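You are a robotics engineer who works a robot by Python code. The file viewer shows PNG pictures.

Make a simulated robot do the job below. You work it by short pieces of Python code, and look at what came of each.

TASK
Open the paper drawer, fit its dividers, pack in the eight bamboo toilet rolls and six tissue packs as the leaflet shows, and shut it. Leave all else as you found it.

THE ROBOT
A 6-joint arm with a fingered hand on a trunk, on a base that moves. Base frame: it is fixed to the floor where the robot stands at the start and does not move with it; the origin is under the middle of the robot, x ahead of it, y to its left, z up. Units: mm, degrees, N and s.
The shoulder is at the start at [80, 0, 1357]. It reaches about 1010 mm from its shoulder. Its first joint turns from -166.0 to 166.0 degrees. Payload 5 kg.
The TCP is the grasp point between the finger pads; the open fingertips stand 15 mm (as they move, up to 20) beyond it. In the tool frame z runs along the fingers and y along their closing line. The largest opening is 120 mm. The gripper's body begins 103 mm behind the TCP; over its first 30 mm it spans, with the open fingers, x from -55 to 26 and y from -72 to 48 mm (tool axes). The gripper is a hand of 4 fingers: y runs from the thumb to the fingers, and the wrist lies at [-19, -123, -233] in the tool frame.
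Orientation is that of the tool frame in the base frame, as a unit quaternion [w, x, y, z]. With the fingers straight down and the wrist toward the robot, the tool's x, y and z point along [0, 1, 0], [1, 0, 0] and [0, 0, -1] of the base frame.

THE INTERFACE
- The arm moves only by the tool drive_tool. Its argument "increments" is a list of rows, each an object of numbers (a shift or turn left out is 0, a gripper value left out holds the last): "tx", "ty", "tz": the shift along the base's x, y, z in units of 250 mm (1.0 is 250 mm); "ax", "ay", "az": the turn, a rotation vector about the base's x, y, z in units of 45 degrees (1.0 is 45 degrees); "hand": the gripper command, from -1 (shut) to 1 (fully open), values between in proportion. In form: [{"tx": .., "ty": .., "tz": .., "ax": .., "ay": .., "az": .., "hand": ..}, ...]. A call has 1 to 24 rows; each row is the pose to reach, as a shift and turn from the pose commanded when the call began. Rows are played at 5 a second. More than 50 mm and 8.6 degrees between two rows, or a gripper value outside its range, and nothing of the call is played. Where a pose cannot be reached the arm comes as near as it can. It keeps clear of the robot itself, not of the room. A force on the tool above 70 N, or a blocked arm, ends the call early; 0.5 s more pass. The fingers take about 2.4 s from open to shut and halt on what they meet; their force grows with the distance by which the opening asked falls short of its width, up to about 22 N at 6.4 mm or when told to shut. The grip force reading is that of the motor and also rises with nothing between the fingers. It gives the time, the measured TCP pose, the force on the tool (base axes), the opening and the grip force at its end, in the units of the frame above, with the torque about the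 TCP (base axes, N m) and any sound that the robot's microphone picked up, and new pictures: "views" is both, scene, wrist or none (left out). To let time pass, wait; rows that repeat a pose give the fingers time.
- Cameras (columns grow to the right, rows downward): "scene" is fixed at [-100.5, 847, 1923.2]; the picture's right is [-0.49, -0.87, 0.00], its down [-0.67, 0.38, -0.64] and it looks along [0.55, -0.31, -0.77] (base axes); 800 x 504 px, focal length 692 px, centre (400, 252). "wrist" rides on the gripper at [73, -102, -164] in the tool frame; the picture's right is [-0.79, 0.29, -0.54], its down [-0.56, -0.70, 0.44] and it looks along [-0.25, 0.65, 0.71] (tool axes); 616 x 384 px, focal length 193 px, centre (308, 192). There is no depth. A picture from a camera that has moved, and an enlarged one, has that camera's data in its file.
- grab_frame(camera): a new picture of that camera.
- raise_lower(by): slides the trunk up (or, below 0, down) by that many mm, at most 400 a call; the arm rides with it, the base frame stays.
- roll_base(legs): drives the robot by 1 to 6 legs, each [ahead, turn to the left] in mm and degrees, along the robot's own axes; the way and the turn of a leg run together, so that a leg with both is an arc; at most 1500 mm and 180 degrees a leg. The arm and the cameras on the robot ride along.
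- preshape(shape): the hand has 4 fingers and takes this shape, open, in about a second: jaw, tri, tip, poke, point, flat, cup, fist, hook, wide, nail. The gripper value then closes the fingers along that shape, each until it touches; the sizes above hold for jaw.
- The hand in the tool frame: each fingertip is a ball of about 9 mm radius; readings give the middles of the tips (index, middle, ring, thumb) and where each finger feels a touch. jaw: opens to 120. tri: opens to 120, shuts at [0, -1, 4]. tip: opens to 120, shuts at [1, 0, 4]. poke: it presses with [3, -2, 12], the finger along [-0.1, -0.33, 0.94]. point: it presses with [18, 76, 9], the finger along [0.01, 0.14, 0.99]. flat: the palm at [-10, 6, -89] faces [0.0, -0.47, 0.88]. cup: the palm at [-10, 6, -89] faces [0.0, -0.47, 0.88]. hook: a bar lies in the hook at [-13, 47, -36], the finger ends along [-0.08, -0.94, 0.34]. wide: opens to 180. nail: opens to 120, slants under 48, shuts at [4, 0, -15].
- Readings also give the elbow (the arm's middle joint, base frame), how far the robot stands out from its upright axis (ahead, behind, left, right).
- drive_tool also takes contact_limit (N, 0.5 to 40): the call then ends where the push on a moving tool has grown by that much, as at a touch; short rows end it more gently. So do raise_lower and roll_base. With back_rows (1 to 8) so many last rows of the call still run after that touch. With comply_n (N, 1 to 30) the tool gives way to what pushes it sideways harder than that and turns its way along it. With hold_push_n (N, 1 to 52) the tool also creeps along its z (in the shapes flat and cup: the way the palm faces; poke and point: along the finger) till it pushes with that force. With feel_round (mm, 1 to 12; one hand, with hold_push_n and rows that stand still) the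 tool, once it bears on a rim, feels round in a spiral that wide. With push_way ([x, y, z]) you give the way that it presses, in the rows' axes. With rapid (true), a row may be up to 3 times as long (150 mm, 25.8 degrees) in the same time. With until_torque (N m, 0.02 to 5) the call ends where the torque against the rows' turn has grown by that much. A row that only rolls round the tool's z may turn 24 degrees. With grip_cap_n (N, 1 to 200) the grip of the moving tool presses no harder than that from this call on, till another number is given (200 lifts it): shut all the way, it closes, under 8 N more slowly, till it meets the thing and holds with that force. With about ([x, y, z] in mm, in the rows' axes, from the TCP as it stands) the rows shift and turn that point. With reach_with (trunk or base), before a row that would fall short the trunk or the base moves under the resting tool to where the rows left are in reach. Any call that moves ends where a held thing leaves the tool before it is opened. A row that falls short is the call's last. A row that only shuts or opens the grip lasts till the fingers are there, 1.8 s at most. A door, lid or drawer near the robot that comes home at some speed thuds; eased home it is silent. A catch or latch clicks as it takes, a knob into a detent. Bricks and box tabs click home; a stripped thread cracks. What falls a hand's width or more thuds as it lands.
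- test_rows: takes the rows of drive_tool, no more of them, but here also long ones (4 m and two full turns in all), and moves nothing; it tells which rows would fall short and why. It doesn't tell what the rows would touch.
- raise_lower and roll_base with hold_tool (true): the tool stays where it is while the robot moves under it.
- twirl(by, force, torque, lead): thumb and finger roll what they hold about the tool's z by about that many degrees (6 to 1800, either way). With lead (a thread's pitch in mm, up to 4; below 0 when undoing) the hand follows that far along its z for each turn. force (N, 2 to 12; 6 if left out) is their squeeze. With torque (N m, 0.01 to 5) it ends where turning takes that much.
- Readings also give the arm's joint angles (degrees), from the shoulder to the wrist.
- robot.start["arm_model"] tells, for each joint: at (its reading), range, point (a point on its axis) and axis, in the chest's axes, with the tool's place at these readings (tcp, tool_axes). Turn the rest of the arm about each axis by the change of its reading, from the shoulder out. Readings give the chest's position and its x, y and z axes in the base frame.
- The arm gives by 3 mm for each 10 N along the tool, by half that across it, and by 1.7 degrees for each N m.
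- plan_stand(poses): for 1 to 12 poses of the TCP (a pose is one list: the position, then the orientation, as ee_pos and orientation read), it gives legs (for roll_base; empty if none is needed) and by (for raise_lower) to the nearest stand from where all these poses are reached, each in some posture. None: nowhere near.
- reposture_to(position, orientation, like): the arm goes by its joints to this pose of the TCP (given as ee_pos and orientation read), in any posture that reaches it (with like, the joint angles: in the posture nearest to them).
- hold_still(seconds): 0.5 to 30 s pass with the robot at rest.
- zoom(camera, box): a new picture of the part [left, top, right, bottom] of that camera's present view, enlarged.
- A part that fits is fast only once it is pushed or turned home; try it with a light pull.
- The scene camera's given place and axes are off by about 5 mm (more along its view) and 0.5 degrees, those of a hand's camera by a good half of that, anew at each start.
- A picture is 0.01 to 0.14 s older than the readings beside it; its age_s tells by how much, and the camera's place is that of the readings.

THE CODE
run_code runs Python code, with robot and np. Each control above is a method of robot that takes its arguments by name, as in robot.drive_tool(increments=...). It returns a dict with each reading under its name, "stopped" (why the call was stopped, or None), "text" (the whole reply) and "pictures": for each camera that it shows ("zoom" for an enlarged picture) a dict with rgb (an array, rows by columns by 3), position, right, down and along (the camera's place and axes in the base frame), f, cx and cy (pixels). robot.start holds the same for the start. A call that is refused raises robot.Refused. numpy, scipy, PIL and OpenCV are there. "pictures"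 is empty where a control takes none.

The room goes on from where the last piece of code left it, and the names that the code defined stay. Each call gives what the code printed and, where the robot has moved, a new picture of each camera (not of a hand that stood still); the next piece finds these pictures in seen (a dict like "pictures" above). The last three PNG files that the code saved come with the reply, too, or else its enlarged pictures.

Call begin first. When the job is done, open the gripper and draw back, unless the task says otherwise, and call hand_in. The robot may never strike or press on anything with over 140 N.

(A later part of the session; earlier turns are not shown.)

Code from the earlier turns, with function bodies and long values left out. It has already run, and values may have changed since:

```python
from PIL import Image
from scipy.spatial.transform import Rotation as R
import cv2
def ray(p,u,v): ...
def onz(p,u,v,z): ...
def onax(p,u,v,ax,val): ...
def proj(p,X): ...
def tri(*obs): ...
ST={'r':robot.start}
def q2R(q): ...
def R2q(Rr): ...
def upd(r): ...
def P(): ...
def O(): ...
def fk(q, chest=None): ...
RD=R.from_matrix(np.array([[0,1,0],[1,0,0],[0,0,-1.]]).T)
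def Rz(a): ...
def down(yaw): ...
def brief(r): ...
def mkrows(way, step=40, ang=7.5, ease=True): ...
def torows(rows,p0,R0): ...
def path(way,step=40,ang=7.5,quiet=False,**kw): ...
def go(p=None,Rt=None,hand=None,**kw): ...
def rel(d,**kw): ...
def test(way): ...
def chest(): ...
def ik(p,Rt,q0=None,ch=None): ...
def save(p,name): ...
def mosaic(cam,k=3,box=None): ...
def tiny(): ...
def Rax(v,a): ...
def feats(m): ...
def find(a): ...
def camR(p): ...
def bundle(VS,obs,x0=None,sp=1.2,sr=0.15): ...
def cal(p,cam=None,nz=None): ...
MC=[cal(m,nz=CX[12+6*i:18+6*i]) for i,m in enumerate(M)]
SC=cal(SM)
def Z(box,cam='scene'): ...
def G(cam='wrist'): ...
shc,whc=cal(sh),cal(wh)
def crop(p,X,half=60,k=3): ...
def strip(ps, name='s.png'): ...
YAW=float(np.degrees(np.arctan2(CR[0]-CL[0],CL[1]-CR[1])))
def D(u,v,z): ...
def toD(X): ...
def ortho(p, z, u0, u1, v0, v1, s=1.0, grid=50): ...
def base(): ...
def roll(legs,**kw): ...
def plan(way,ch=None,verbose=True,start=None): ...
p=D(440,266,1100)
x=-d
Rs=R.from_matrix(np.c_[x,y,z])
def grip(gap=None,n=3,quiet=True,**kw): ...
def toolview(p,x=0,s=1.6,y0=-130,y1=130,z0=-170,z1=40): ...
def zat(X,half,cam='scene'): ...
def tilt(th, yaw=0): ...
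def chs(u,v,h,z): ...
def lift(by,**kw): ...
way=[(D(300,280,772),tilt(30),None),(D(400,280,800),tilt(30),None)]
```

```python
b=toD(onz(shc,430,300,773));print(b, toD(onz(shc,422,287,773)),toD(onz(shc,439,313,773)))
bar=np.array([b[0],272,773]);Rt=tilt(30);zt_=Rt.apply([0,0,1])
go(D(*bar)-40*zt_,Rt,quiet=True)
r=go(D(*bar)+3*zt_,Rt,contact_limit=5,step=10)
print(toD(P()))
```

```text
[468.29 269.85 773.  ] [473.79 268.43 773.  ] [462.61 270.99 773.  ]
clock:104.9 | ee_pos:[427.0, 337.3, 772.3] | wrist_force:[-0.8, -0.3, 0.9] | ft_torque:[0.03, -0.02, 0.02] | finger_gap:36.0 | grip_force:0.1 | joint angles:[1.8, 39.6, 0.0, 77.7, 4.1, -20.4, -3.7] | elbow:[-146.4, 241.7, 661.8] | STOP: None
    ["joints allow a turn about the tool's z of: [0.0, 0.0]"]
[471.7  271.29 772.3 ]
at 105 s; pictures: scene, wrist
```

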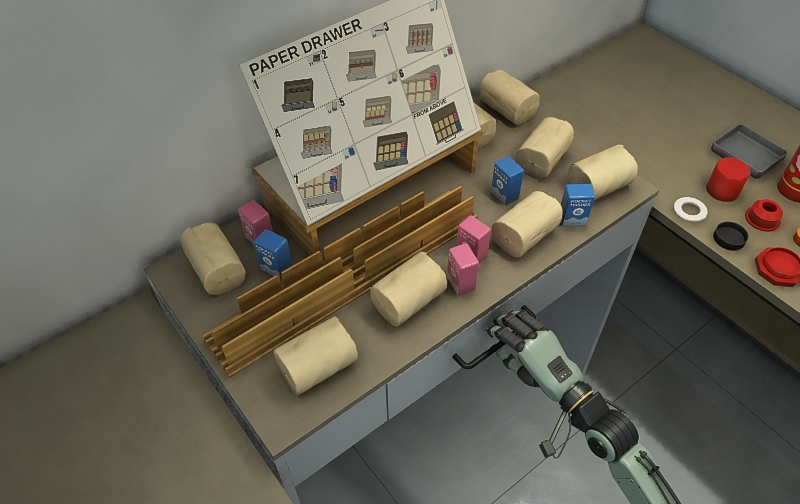

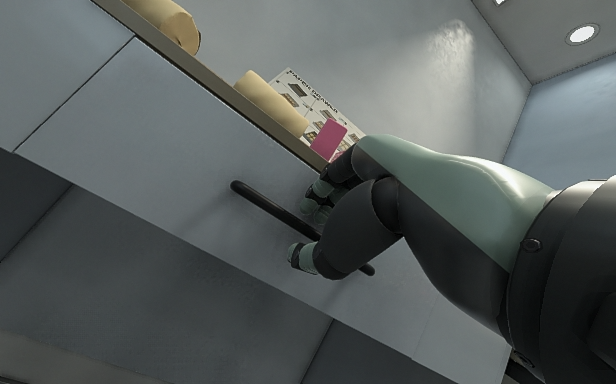

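```python
r=grip(None,n=5,quiet=False);print(r['fingertips'])
r=rel(D(-60,0,0),step=6,comply_n=8);print(toD(P()),r['fingertips'])
```

```text
clock:107.6 | ee_pos:[430.0, 338.1, 767.3] | wrist_force:[7.9, 0.5, 0.1] | ft_torque:[0.0, 0.01, 0.12] | finger_gap:3.3 | grip_force:21.8 | joint angles:[1.7, 39.6, 0.0, 76.9, 3.5, -19.4, -3.4] | elbow:[-146.4, 241.7, 661.8] | STOP: None
    ['mean force: [2.07, 0.15, -0.03]', 'touch: [[7.1, 3.2, -4.7], [-13.7, 2.2, -3.5], [-36.3, 2.7, -5.2], [1.4, -6.4, -6.2]]', "joints allow a turn about the tool's z of: [0.0, 0.0]"]
[[7.1, 4.6, 3.6], [-14.3, 4.4, 3.1], [-36.4, 7.1, 0.1], [0.5, -10.3, 2.4]]
clock:110.0 | ee_pos:[371.6, 330.4, 764.5] | wrist_force:[4.0, 0.6, -2.1] | ft_torque:[-0.02, -0.06, 0.1] | finger_gap:2.6 | grip_force:22.3 | joint angles:[1.9, 31.4, 0.0, 91.9, 2.9, -26.4, -2.6] | elbow:[-192.2, 235.4, 623.2] | STOP: None
    ['touch: [[6.6, 3.1, -4.8], [-13.7, 2.8, -4.9], [-35.7, 3.1, -5.5], [0.9, -5.1, -6.8]]', "joints allow a turn about the tool's z of: [0.0, -170.0]"]
[415.89 272.56 764.5 ] [[6.1, 4.9, 3.0], [-14.3, 4.4, 3.1], [-35.1, 7.9, 0.1], [-0.3, -9.2, 2.5]]
at 110 s; pictures: scene, wrist
```

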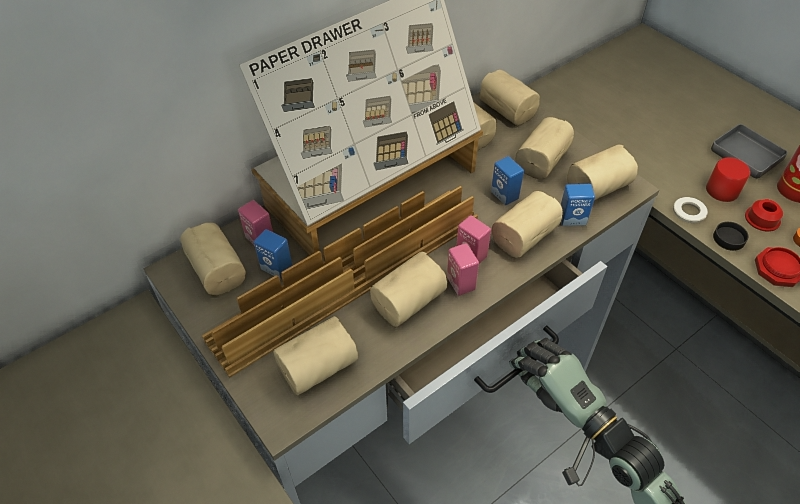

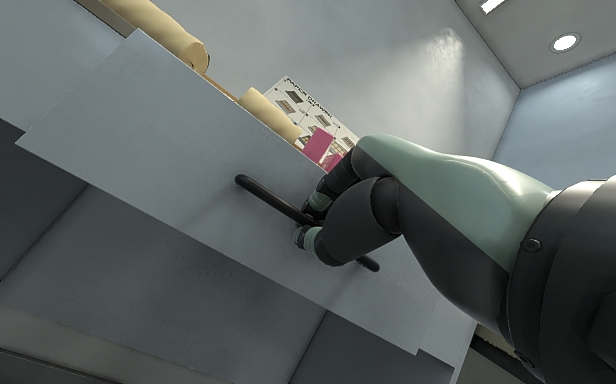

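```python
r=rel(D(-200,0,0),step=10,comply_n=8,contact_limit=12);print(toD(P()),r['fingertips'])
```

```text
clock:118.4 | ee_pos:[173.4, 299.7, 765.0] | wrist_force:[4.5, 0.8, -3.5] | ft_torque:[-0.03, -0.08, 0.13] | finger_gap:2.9 | grip_force:22.3 | joint angles:[2.6, 7.8, 0.0, 129.9, 3.0, -40.8, -2.2] | elbow:[-342.1, 213.9, 553.9] | STOP: None
    ['touch: [[6.1, 3.2, -4.4], [-13.8, 2.3, -4.9], [-35.4, 2.8, -5.5], [1.8, -5.1, -6.1]]', "joints allow a turn about the tool's z of: [120.0, -110.0]"]
[215.33 271.15 765.  ] [[6.1, 4.9, 3.0], [-13.3, 3.0, 3.3], [-35.0, 6.6, 0.0], [-0.3, -9.2, 2.5]]
at 118 s; pictures: scene, wrist
```

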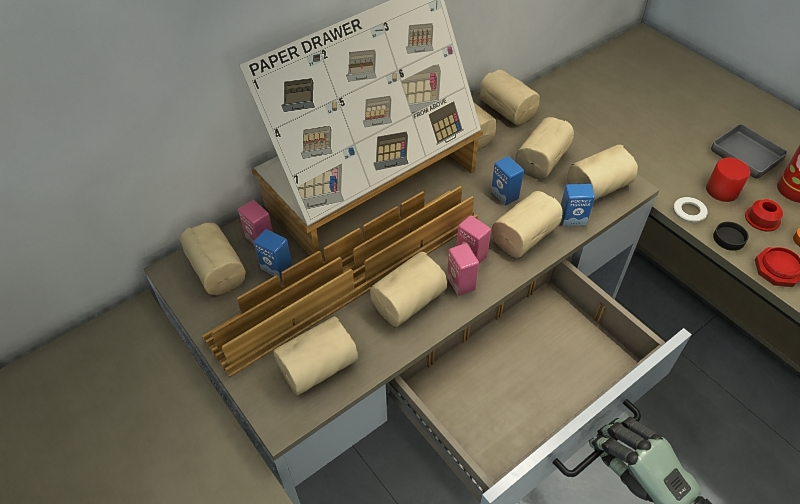

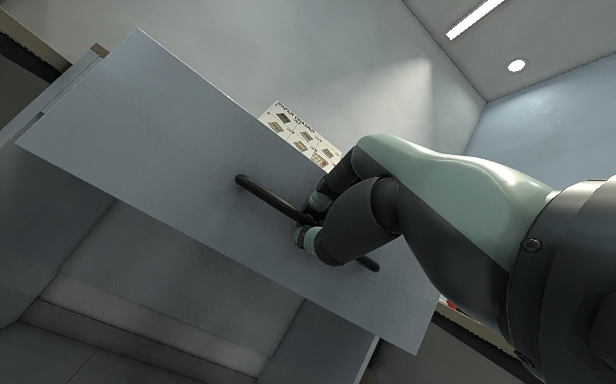

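```python
r=rel(D(-120,0,0),step=6,comply_n=8,contact_limit=8);print(toD(P()),r['fingertips'])
```

```text
clock:121.3 | ee_pos:[122.3, 292.6, 762.2] | wrist_force:[3.6, -0.2, -0.6] | ft_torque:[-0.01, 0.02, 0.08] | finger_gap:1.1 | grip_force:22.0 | joint angles:[3.0, 1.2, 0.0, 137.8, 3.8, -42.3, -2.7] | elbow:[-384.7, 209.9, 543.1] | STOP: stopped in row 11: the force on the tool changed by as much as was asked; the commanded pose now lies on the row's line, as far along as the tool got
    ['touch: [-, -, [-36.2, 5.1, -8.5], [0.8, -2.9, -5.1]]', "joints allow a turn about the tool's z of: [110.0, -110.0]", "stopped in row 11: the force on the tool changed by as much as was asked; the commanded pose now lies on the row's line, as far along as the tool got"]
[163.74 271.59 762.2 ] [[6.4, 5.3, 4.0], [-14.3, 2.6, 2.8], [-35.6, 5.4, -0.6], [-0.3, -6.4, 1.3]]
at 121 s; pictures: scene, wrist
```

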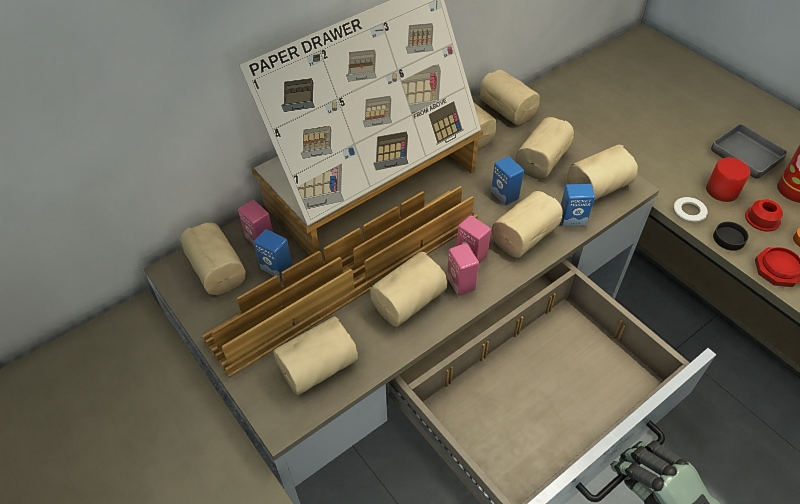

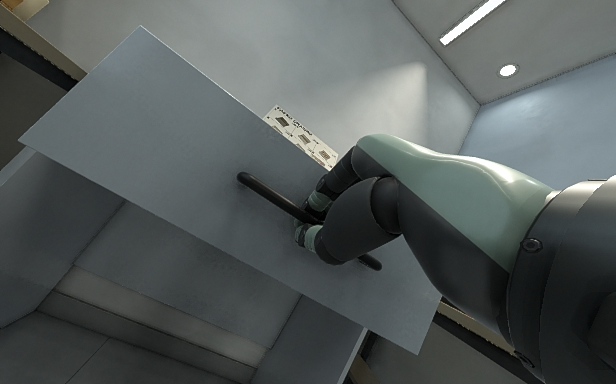

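```python
grip(40,n=4,quiet=False)
r=rel(D(-12,0,14),step=6,contact_limit=5)
roll([[-70,0]])
print(toD(P()))
```

```text
clock:125.3 | ee_pos:[121.5, 292.8, 762.7] | wrist_force:[-4.4, -1.6, -1.3] | ft_torque:[-0.04, -0.03, 0.04] | finger_gap:39.3 | grip_force:0.0 | joint angles:[3.0, 1.0, 0.0, 137.6, 3.9, -42.0, -2.8] | elbow:[-388.3, 208.3, 544.3] | STOP: None
    ['mean force: [-2.3, -0.39, -0.64]', 'touch: [[12.4, 31.2, 16.2], [-15.2, 35.7, 12.4], -, -]', "joints allow a turn about the tool's z of: [110.0, -110.0]"]
clock:127.2 | ee_pos:[107.4, 290.0, 780.1] | wrist_force:[-0.1, -0.2, 0.3] | ft_torque:[0.01, -0.02, 0.01] | finger_gap:40.7 | grip_force:0.1 | joint angles:[3.3, 1.6, 0.0, 141.3, 3.9, -46.2, -2.6] | elbow:[-383.1, 208.3, 543.7] | STOP: None
    ["joints allow a turn about the tool's z of: [110.0, -100.0]"]
clock:128.5 | ee_pos:[40.8, 279.4, 781.7] | wrist_force:[-0.2, -1.0, 0.1] | ft_torque:[0.01, 0.03, -0.01] | finger_gap:40.7 | grip_force:0.0 | joint angles:[3.3, 1.4, 0.0, 141.3, 3.9, -45.9, -2.6] | elbow:[-451.9, 198.8, 546.8] | STOP: None
base [-545.22  265.11    0.4 ]
[ 81.19 270.44 781.7 ]
at 128 s; pictures: scene, wrist
```

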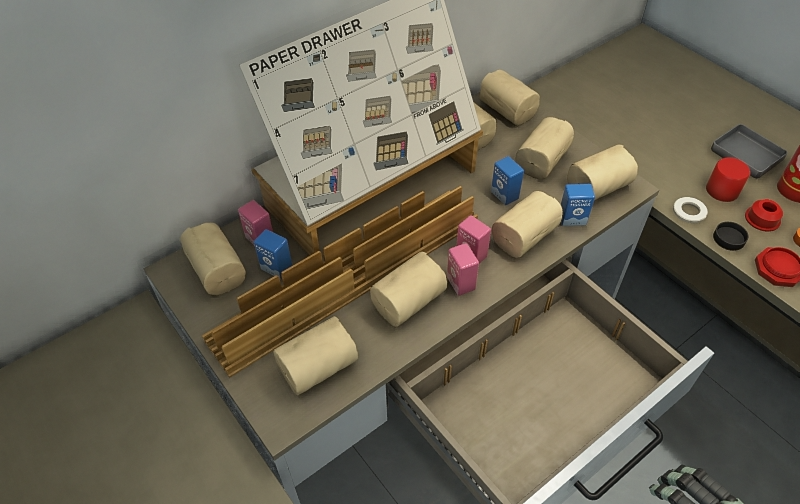

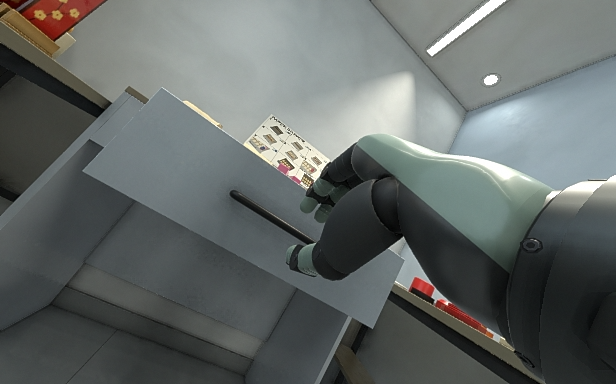

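```python
lift(300)
way=[(D(160,270,1060),tilt(60),None),(D(160,270,960),tilt(90),None)]
if plan(way): path(way,quiet=True)
lift(230)
roll([[250,0]])
SD=cal(mosaic('scene',4,[370,240,730,504]))
DV=[]
for pp,yw in [((330,330,930),0),((330,150,930),-30),((380,330,930),45)]:
    way=[(D(*pp),tilt(90,yw),None)]
    if plan(way):
        path(way,quiet=True);upd(robot.hold_still(seconds=0.5));DV.append(cal(mosaic('wrist',3,[0,0,400,378])))
Image.fromarray(np.hstack([cv2.resize(m['rgb'][:,:1200],(400,384),interpolation=cv2.INTER_AREA) for m in DV])).save('all.png')
Image.fromarray(SD['rgb'][980:,1500:2900]).save('sd.png')
```

```text
clock:132.7 | ee_pos:[40.9, 280.6, 1078.8] | wrist_force:[0.3, 0.1, 0.2] | ft_torque:[0.0, -0.01, 0.02] | finger_gap:40.7 | grip_force:0.1 | joint angles:[3.2, 1.3, 0.0, 141.3, 3.8, -45.8, -2.6] | elbow:[-450.5, 197.0, 845.4] | STOP: None
chest [-579.3, 180.8, 1249.2]
maxerr 0.0 min [   2.   10.    0.  108.    1. -107.   -2.] max [  3.  36.   0. 139.   3. -63.  -1.] elbow zmin 856
clock:138.0 | ee_pos:[118.6, 289.6, 1190.7] | wrist_force:[0.7, 0.1, -0.7] | ft_torque:[-0.02, 0.0, -0.04] | finger_gap:40.6 | grip_force:0.0 | joint angles:[2.2, 35.9, 0.0, 108.0, 1.0, -106.7, -0.8] | elbow:[-230.3, 225.4, 1171.7] | STOP: None
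chest [-578.5, 181.1, 1478.4]
clock:140.1 | ee_pos:[361.5, 323.1, 1191.6] | wrist_force:[-1.0, -0.8, 0.2] | ft_torque:[0.0, 0.0, 0.0] | finger_gap:40.6 | grip_force:0.1 | joint angles:[2.2, 36.0, 0.0, 108.0, 1.0, -106.8, -0.8] | elbow:[12.4, 262.5, 1170.8] | STOP: None
base [-300.36  267.36    0.2 ]
maxerr 0.0 min [  -6.    8.    0.  102.   -4. -101.    0.] max [  1.  29.   0. 109.   0. -74.   6.] elbow zmin 1081
maxerr 0.0 min [ -2.   8.   0. 101. -13. -75.   9.] max [ 10.   9.   0. 103.  -6. -74.  20.] elbow zmin 1080
maxerr 0.0 min [  4.  10.   0.  83.  -7. -80. -48.] max [  9.  22.   0. 100.  27. -72.  11.] elbow zmin 1083
at 148 s; pictures: scene, wrist, all.png, sd.png
```

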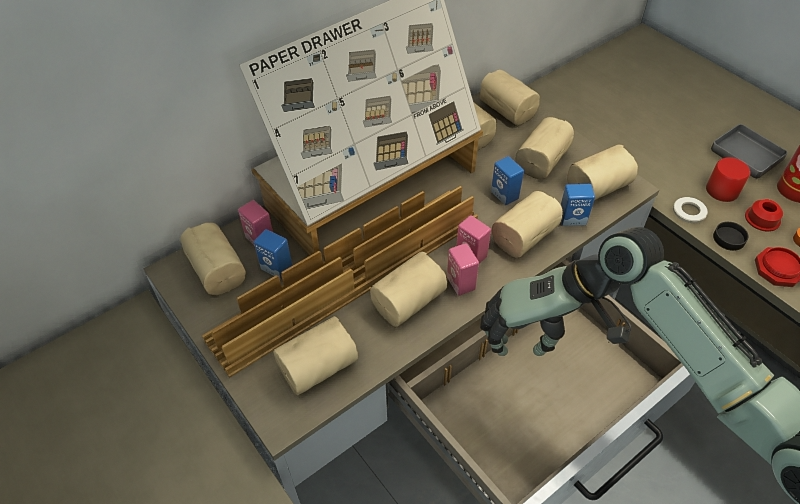

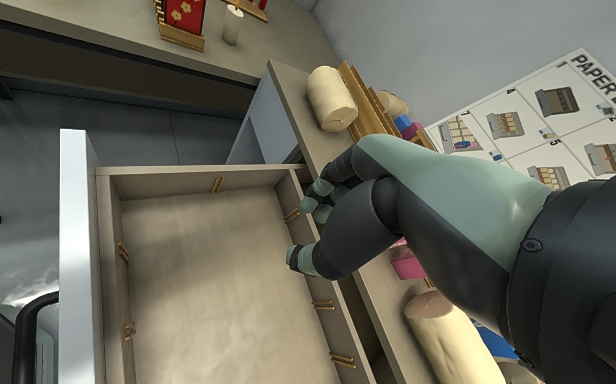

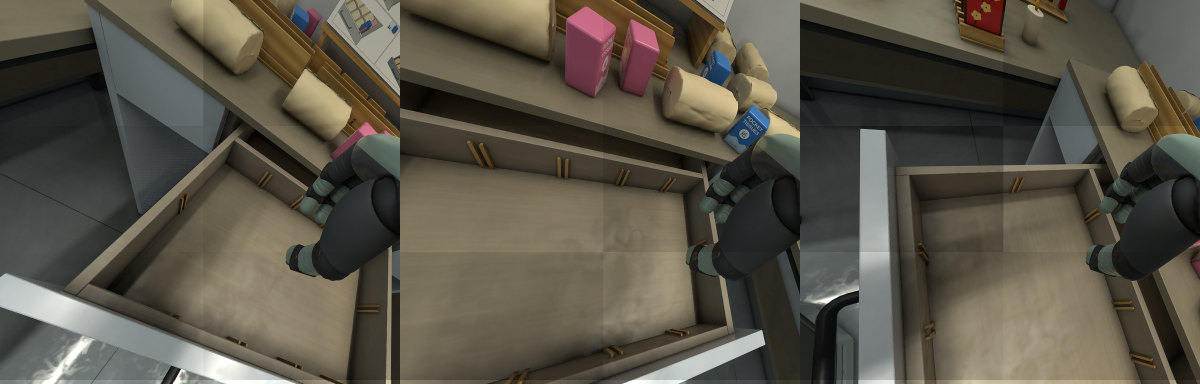

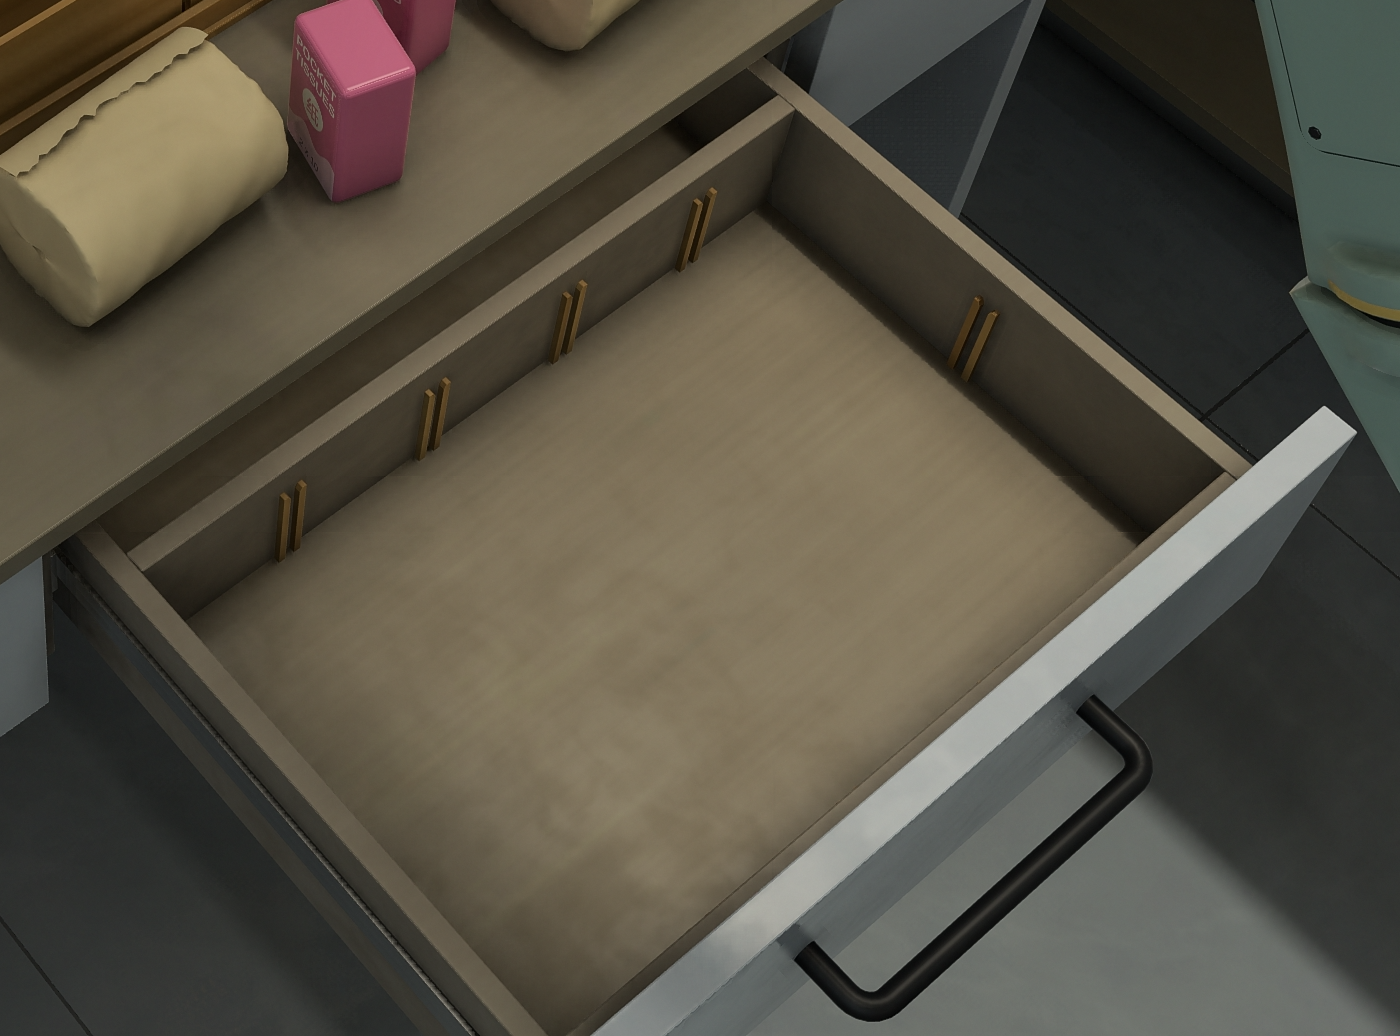

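```python
def sd(u,v): return (SD,u+1500,v+980)
for z in (800,810,820): print(z,toD(onz(*sd(141,572),z)),toD(onz(*sd(795,107),z)),toD(onz(*sd(1238,477),z)))
bl=onz(*sd(141,572),812);br=onz(*sd(795,107),812);fr=onz(*sd(1238,477),812)
c1=strip([crop(p,bl,50) for p in (SD,DV[0],DV[2])],'c1.png')
c2=strip([crop(p,br,50) for p in (SD,DV[1])]+[crop(p,fr,50) for p in (SD,DV[1])],'c2.png')
```

```text
800 [489.54 473.62 800.  ] [490.16  50.62 800.  ] [218.    49.66 800.  ]
810 [485.38 476.99 810.  ] [486.    57.79 810.  ] [216.28  56.84 810.  ]
820 [481.22 480.35 820.  ] [481.83  64.95 820.  ] [214.57  64.02 820.  ]
at 148 s; pictures: c1.png, c2.png
```

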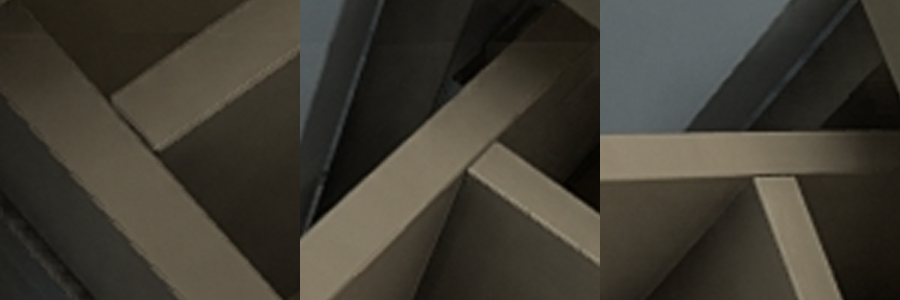

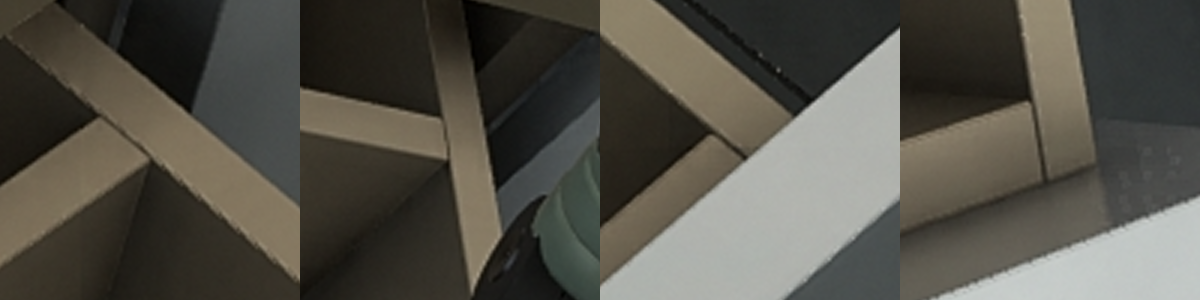

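```python
def TD(*o):
    X,e=tri(*o);print(toD(X),e);return toD(X)
TD((c1[0],157,152),(c1[1],468,171),(c1[2],754,177))
TD((c2[0],151,161),(c2[1],449,159))
TD((c2[2],710,134),(c2[3],1030,100))
def plane(p,org,ex,ey,a0,a1,b0,b1,s=4,tick=10,lab=True,gain=1.0):
    # desk-frame plane: point = org + a*ex + b*ey ; a to the right, b upward (a0 may exceed a1)
    w=int(abs(a1-a0)*s);h=int(abs(b1-b0)*s)
    A=a0+(np.arange(w)+.5)/w*(a1-a0);B=b1+(np.arange(h)+.5)/h*(b0-b1);AA,BB=np.meshgrid(A,B)
    X=Rz(YAW).apply(np.array(org,float)+AA.ravel()[:,None]*np.array(ex,float)+BB.ravel()[:,None]*np.array(ey,float))
    d=X-p['position'];ww=d@p['along'];ww[ww<1]=1e-3
    im=cv2.remap(p['rgb'],(p['cx']+p['f']*(d@p['right'])/ww-.5).reshape(h,w).astype(np.float32),(p['cy']+p['f']*(d@p['down'])/ww-.5).reshape(h,w).astype(np.float32),cv2.INTER_CUBIC)
    if gain!=1: im=np.clip(im*float(gain),0,255).astype(np.uint8)
    if tick:
        for a in np.arange(np.ceil(min(a0,a1)/tick)*tick,max(a0,a1),tick):
            x=int((a-a0)/(a1-a0)*w);cv2.line(im,(x,0),(x,4),(0,255,255));cv2.line(im,(x,h-4),(x,h),(0,255,255))
            if lab and tick*s>=25 or (lab and a%(2*tick)==0): cv2.putText(im,str(int(a)),(x-10,14),0,.33,(0,255,255))
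        for b in np.arange(np.ceil(min(b0,b1)/tick)*tick,max(b0,b1),tick):
            y=int((b1-b)/(b1-b0)*h);cv2.line(im,(0,y),(4,y),(0,255,255));cv2.line(im,(w-4,y),(w,y),(0,255,255))
            if lab: cv2.putText(im,str(int(b)),(6,y+3),0,.33,(0,255,255))
    return im
def atu(p,u,v0,v1,z0,z1,**k): return plane(p,[u,0,0],[0,1,0],[0,0,1],v0,v1,z0,z1,**k)
def atv(p,v,u0,u1,z0,z1,**k): return plane(p,[0,v,0],[1,0,0],[0,0,1],u0,u1,z0,z1,**k)
def atz(p,z,v0,v1,u0,u1,**k): return plane(p,[0,0,z],[0,1,0],[1,0,0],v0,v1,u0,u1,**k)
def show(rows,name='s.png'):
    rr=[]
    for r_ in rows:
        H=max(i.shape[0] for i in r_);rr.append(np.hstack([np.pad(i,((0,H-i.shape[0]+2),(0,2),(0,0))) for i in r_]))
    W=max(i.shape[1] for i in rr)
    Image.fromarray(np.vstack([np.pad(i,((0,0),(0,W-i.shape[1]),(0,0))) for i in rr])).save(name)
show([[atu(p,482,490,45,710,820,s=2.6,gain=1.6)] for p in (SD,DV[1])])
```

```text
[487.24 474.65 805.97] [0.5, 0.6, 0.1]
[484.7   59.04 810.04] [0.1, 0.1]
[222.59  55.93 805.07] [0.1, 0.1]
at 148 s; pictures: s.png
```

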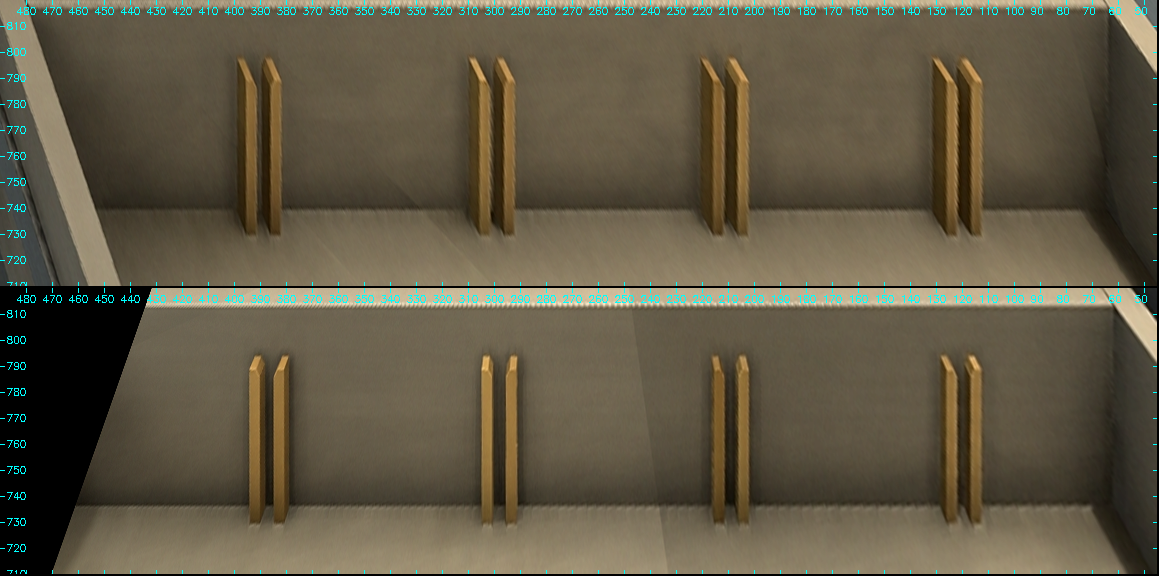

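```python
show([[atv(SD,60,375,335,720,815,s=4,gain=1.6),atv(DV[0],471,335,375,720,815,s=4,gain=1.6),atv(DV[2],471,335,375,720,815,s=4,gain=1.6),atz(SD,789,80,40,335,375,s=8,gain=1.6),atz(DV[2],789,490,450,335,375,s=8,gain=1.6)]],'s.png')
show([[atz(p,931,750,130,660,780,s=2,tick=20)] for p in (SC,MC[5],MC[6],MC[0])],'s2.png')
```

```text
at 148 s; pictures: s.png, s2.png
```

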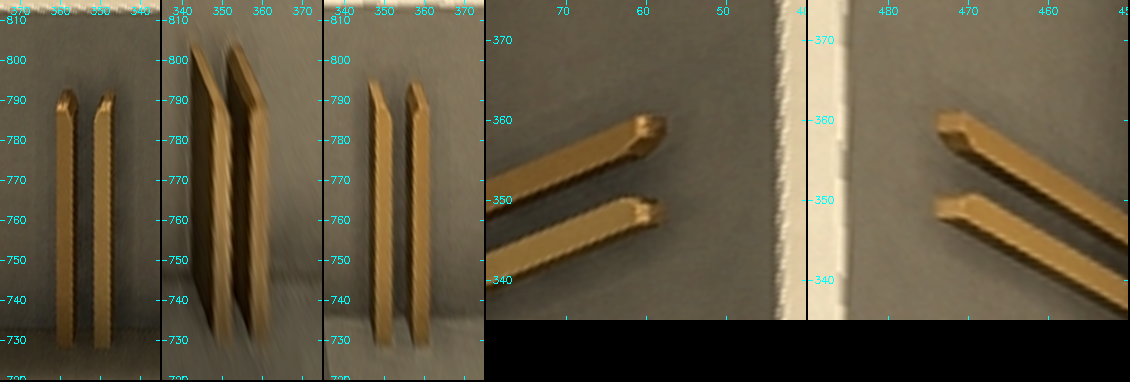

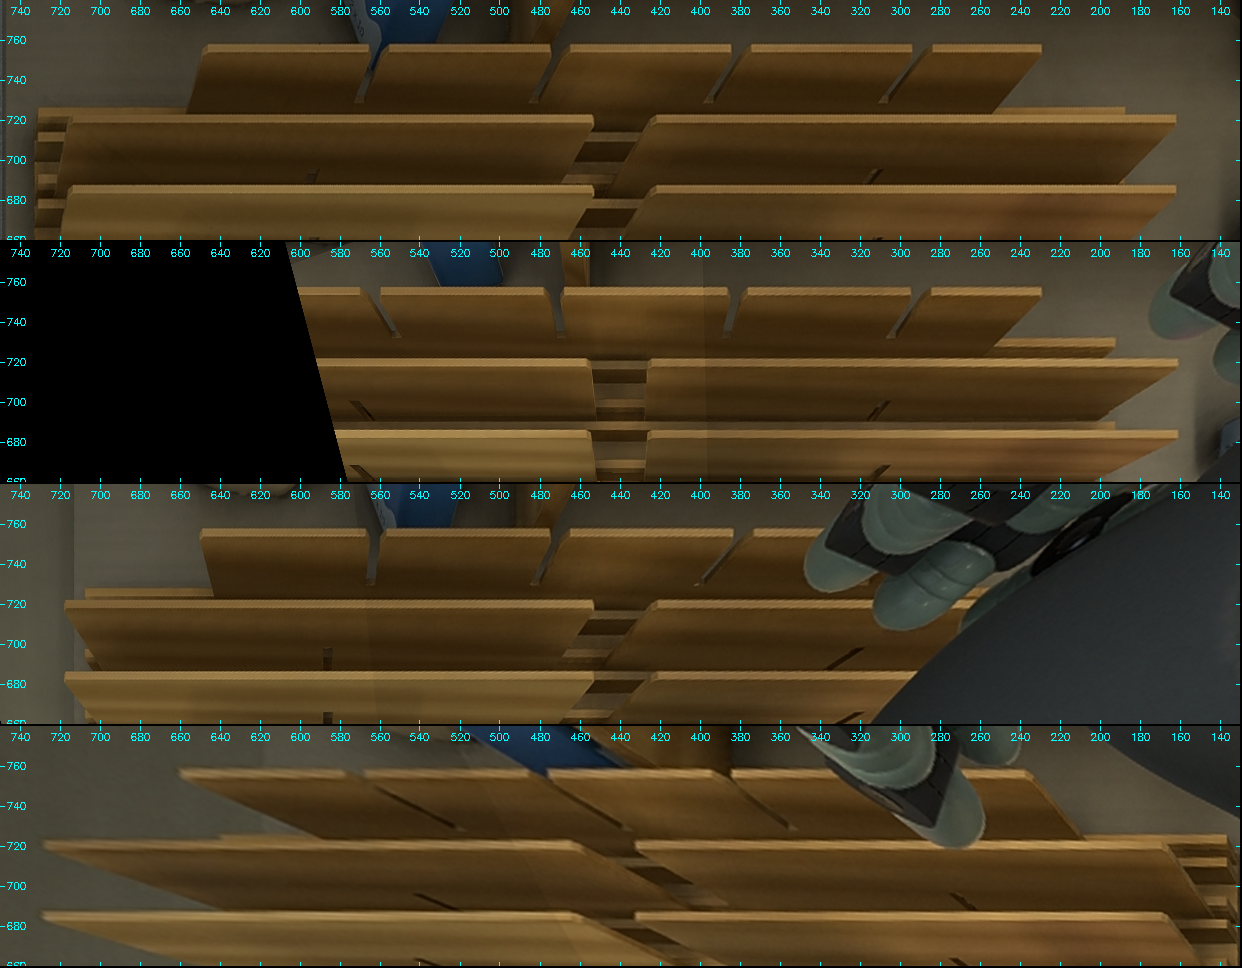

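```python
go(D(330,400,1080),tilt(90,10),quiet=True)
roll([[290,0]])
RV=[]
for pp,yw in [((660,560,1040),-20),((680,400,1040),20),((640,250,1040),50)]:
    way=[(D(*pp),tilt(90,yw),None)]
    if plan(way):
        path(way,quiet=True);upd(robot.hold_still(seconds=0.5));RV.append(cal(mosaic('wrist',3,[0,0,400,378])))
Image.fromarray(np.hstack([cv2.resize(m['rgb'][:,:1200],(500,480),interpolation=cv2.INTER_AREA) for m in RV])).save('all.png')
```

```text
clock:151.6 | ee_pos:[554.5, 493.2, 1079.4] | wrist_force:[-0.1, 0.0, -0.3] | ft_torque:[-0.01, 0.04, -0.02] | finger_gap:40.6 | grip_force:0.0 | joint angles:[-12.0, 18.8, 0.0, 115.2, -1.3, -96.9, 1.7] | elbow:[189.3, 336.2, 1107.9] | STOP: None
base [ -4.81 267.88   0.5 ]
maxerr 0.0 min [-34.  21.   0.  87. -29. -94.  16.] max [-21.  31.   0. 109. -12. -94.  46.] elbow zmin 1112
maxerr 0.0 min [-28.  23.   0.  94. -22. -91. -10.] max [ -8.  27.   0. 100.   7. -87.  32.] elbow zmin 1119
maxerr 0.0 min [   0.   22.    0.   97.   18. -101.  -51.] max [ 15.  25.   0. 101.  33. -90. -24.] elbow zmin 1117
at 158 s; pictures: scene, wrist, all.png
```

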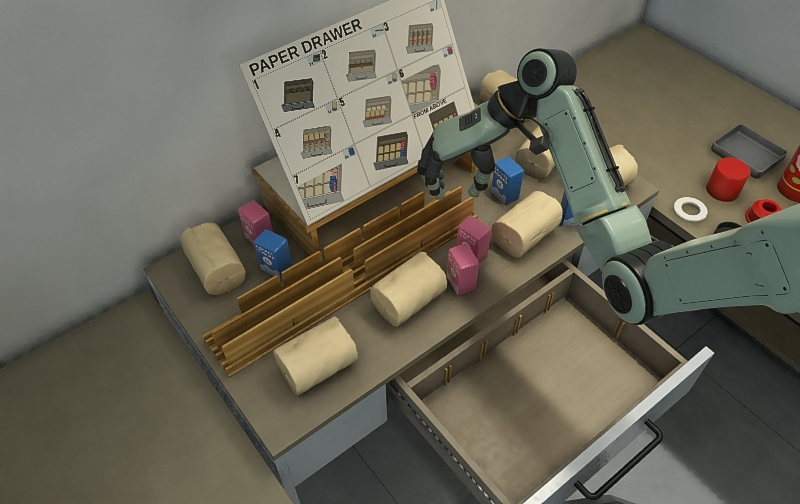

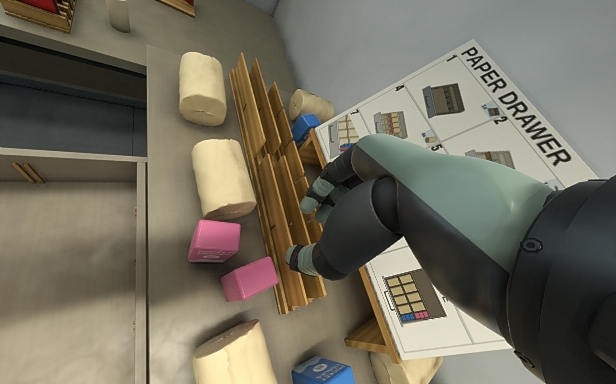

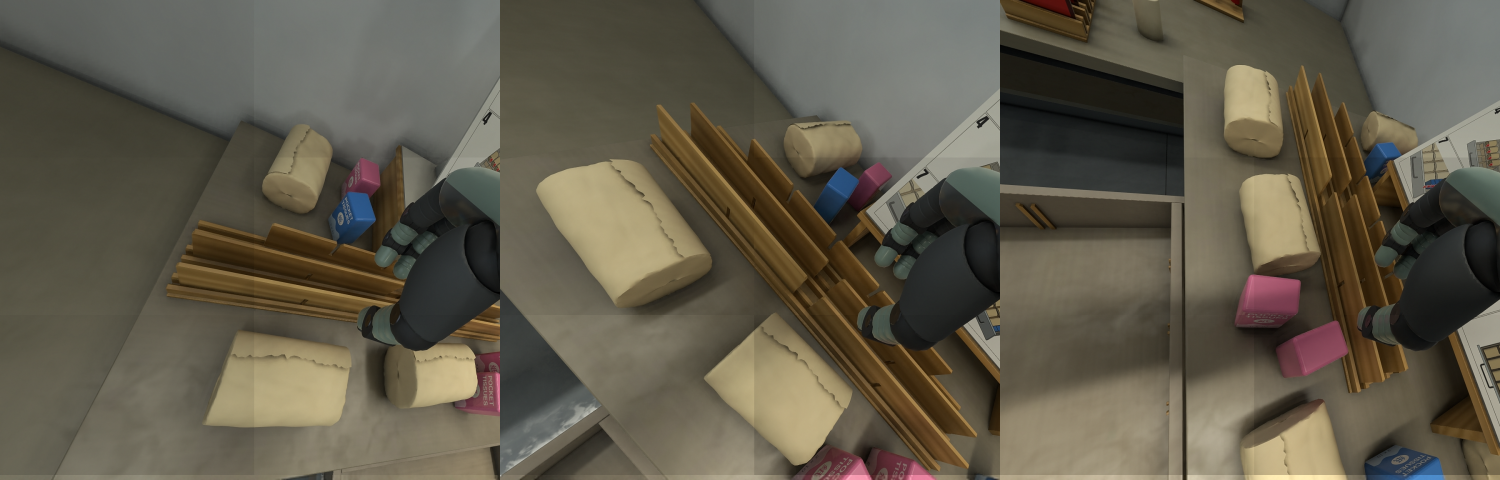

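```python
show([[atz(p,936,740,140,670,770,s=2,tick=20)] for p in (SC,RV[0],RV[1],RV[2])],'s2.png')
c1=strip([crop(p,D(790,475,970),70,2) for p in (SC,MC[5],MC[7],RV[1],RV[2])],'c1.png')
```

```text
at 158 s; pictures: s2.png, c1.png
```

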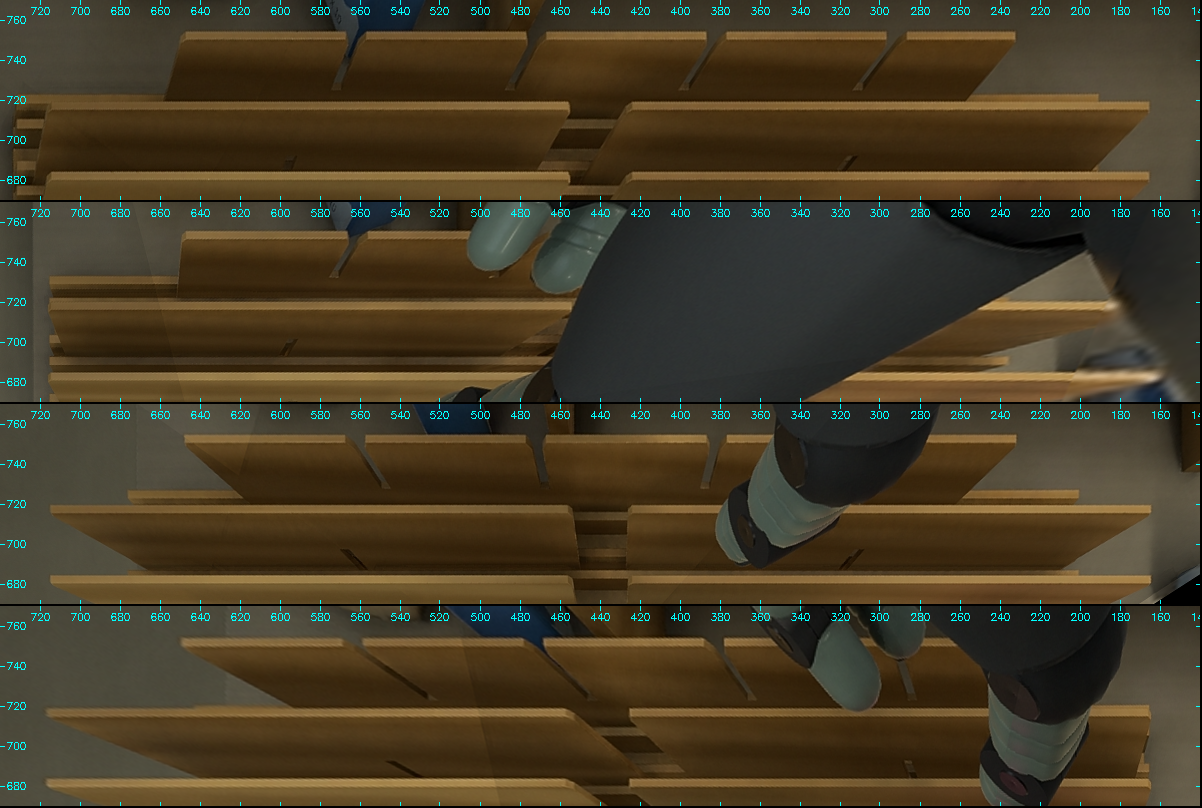

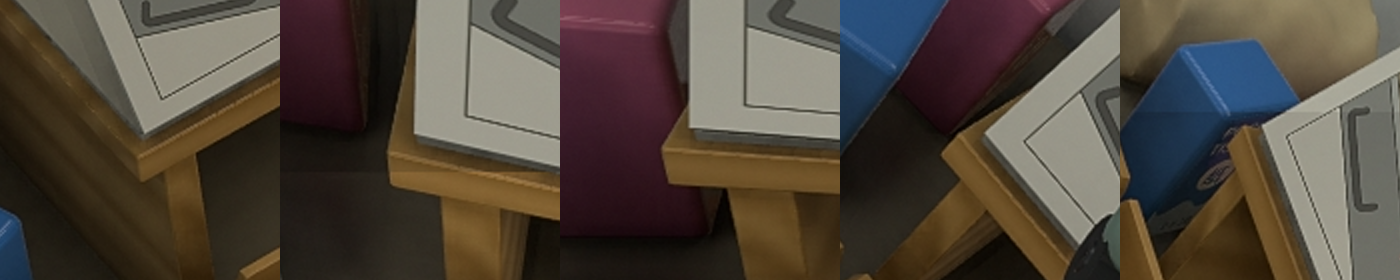

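```python
TD((c1[0],139,157),(c1[1],388,152),(c1[2],662,147),(c1[3],943,152),(c1[4],1229,143))
TD((c1[0],140,181),(c1[1],390,184),(c1[2],668,184),(c1[3],945,157))
TD((c1[0],143,132),(c1[1],414,133),(c1[2],690,127),(c1[3],985,136),(c1[4],1261,127))
show([[atz(p,z,600,450,770,970,s=2,tick=20) for p in (SC,RV[0],RV[1],MC[6])] for z in (956,)],'s2.png')
```

```text
[784.27 479.39 966.64] [2.6, 2.8, 3.9, 3.8, 5.0]
[784.86 479.86 959.17] [0.1, 0.7, 0.7, 1.4]
[786.37 475.11 976.41] [0.6, 0.4, 0.3, 0.9, 0.8]
at 158 s; pictures: s2.png
```

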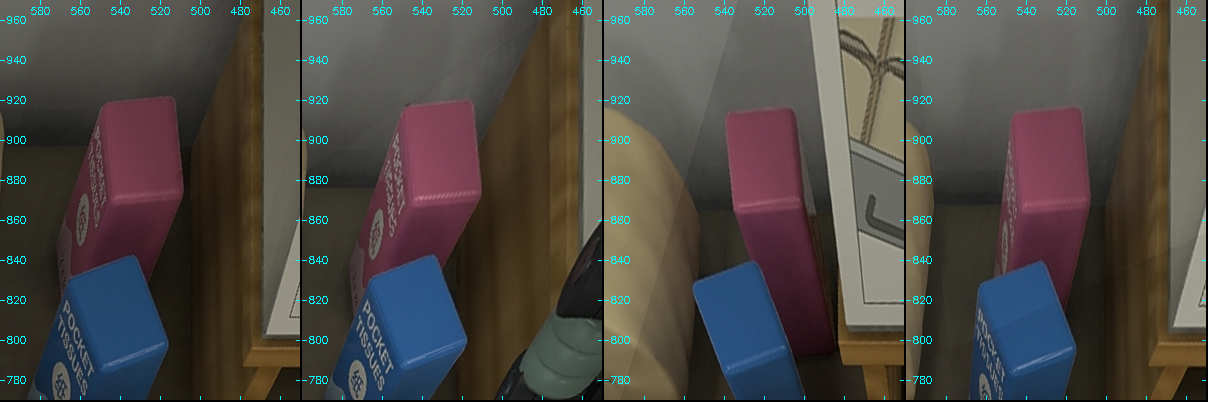

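```python
way=[(D(680,500,1040),tilt(90,0),None),(D(752.5,625,1000),tilt(90,0),None)]
if plan(way): path(way,quiet=True)
r=upd(robot.preshape(shape='tri'));print(r['fingertips'])
r=grip(14,n=5);print(r['fingertips'],r['finger_gap'])
go(D(752.5,625,965),tilt(90));print(toD(P()))
a=zat(P()+[0,0,20],45);b=Z([220,120,420,300],'wrist')
```

```text
maxerr 0.0 min [-31.  21.   0.  57. -20. -96. -38.] max [  8.  44.   0. 103.  26. -69.  33.] elbow zmin 1113
[[11.4, 68.1, 3.9], [-10.6, 67.8, 4.7], [-32.2, -7.8, -62.3], [0.2, -69.1, 3.7]]
[[10.7, 16.2, 5.1], [-11.0, 15.1, 5.2], [-33.2, -8.4, -64.7], [0.7, -16.9, 3.5]] 13.3
clock:165.5 | ee_pos:[650.1, 730.5, 966.8] | wrist_force:[-0.6, -1.0, 0.3] | ft_torque:[0.02, 0.0, 0.0] | finger_gap:13.2 | grip_force:0.0 | joint angles:[-30.9, 43.2, 0.0, 51.9, -20.4, -63.8, 35.3] | elbow:[272.0, 472.5, 1208.0] | STOP: None
    ["joints allow a turn about the tool's z of: [30.0, -70.0]"]
[749.86 627.67 966.8 ]
at 166 s; pictures: scene, wrist, 308_zoom.png, 309_zoom.png
```

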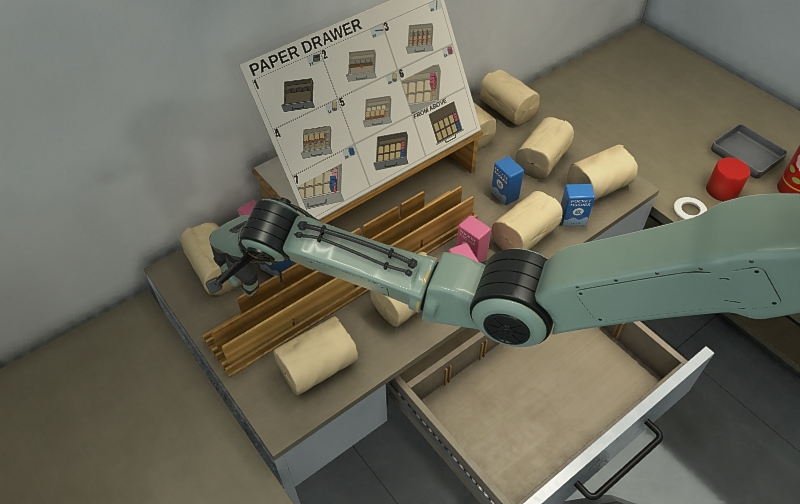

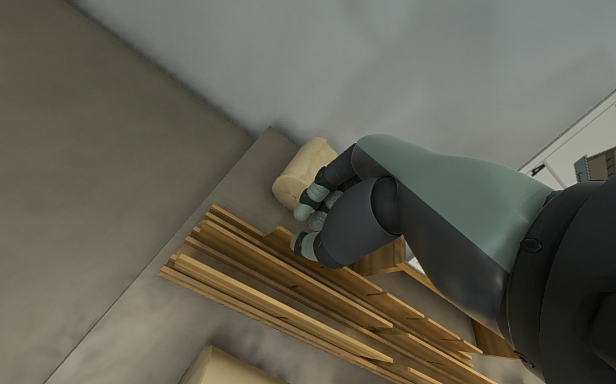

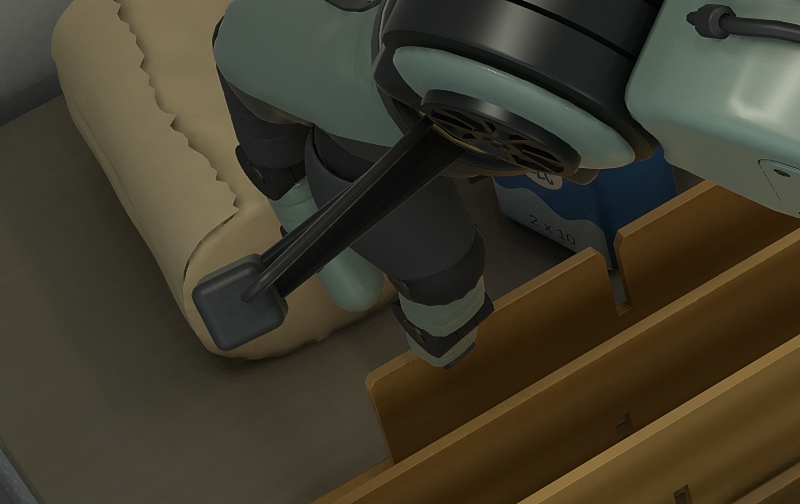

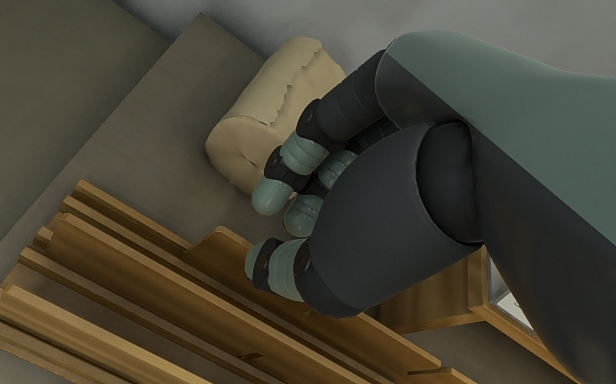

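```python
def err(p,Rt): return toD(np.array(p)-P()),toD(np.degrees((Rt*O().inv()).as_rotvec()))
def settle(p,Rt,tol=0.9,n=3):
    for i in range(n):
        e,a=err(p,Rt)
        if np.linalg.norm(e)<tol and np.linalg.norm(a)<0.2: break
        g=1.0 if i==0 else 0.7
        go(P()+g*(np.array(p)-P()),R.from_rotvec(g*(Rt*O().inv()).as_rotvec())*O(),quiet=True)
    print('at',toD(P()),'rot err',err(p,Rt)[1])
def Fd(): return toD(ST['r']['wrist_force'])
def Td(): return toD(ST['r']['ft_torque'])
def touch(): return [l for l in ST['r']['text'].split('\n') if l.startswith('touch')]
roll([[55,0]],hold_tool=True)
lift(-70,hold_tool=True)
settle(D(752.5,610,960),tilt(90))
r=rel([0,0,-29],contact_limit=3,step=10);print(toD(P()))
r=grip(None,n=4,quiet=False);print(r['fingertips'],toD(P()))
b=Z([220,120,420,300],'wrist')
```

```text
clock:167.4 | ee_pos:[650.4, 730.4, 966.9] | wrist_force:[-0.3, 0.1, 0.3] | ft_torque:[-0.02, -0.04, -0.03] | finger_gap:13.2 | grip_force:0.1 | joint angles:[-33.5, 34.4, 0.0, 68.0, -20.8, -71.5, 35.2] | elbow:[279.4, 464.5, 1163.9] | STOP: None
base [ 46.97 269.43   0.5 ]
clock:169.2 | ee_pos:[651.6, 729.4, 966.7] | wrist_force:[0.4, 0.0, -0.4] | ft_torque:[0.0, -0.01, -0.01] | finger_gap:13.2 | grip_force:0.1 | joint angles:[-33.5, 36.6, 0.0, 76.0, -19.9, -81.1, 31.6] | elbow:[290.9, 470.3, 1103.4] | STOP: None
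chest [8.4, 272.1, 1408.1]
at [752.   610.68 959.9 ] rot err [ 0.    0.   -0.04]
clock:172.4 | ee_pos:[654.0, 713.3, 930.5] | wrist_force:[0.1, -0.5, -0.7] | ft_torque:[0.01, 0.0, -0.01] | finger_gap:13.2 | grip_force:0.1 | joint angles:[-32.0, 34.0, 0.0, 74.6, -19.4, -76.8, 31.7] | elbow:[283.9, 457.3, 1093.3] | STOP: None
    ["joints allow a turn about the tool's z of: [60.0, -100.0]"]
[751.2  610.09 930.5 ]
clock:174.1 | ee_pos:[654.2, 713.4, 930.2] | wrist_force:[-0.7, -1.1, -0.2] | ft_torque:[-0.03, -0.03, 0.03] | finger_gap:0.0 | grip_force:22.3 | joint angles:[-32.1, 34.0, 0.0, 74.5, -19.5, -76.7, 31.7] | elbow:[282.4, 454.0, 1093.7] | STOP: None
    ['mean force: [0.17, 0.11, 0.21]', 'touch: [[11.4, 1.6, 3.8], [-10.9, 2.5, 5.3], -, [-0.6, -2.4, 2.9]]', "joints allow a turn about the tool's z of: [60.0, -100.0]"]
[[11.2, 7.9, 3.8], [-11.1, 8.0, 4.6], [-33.0, -8.0, -73.2], [0.3, -9.3, 2.3]] [751.42 610.16 930.2 ]
at 174 s; pictures: scene, wrist, 318_zoom.png
```

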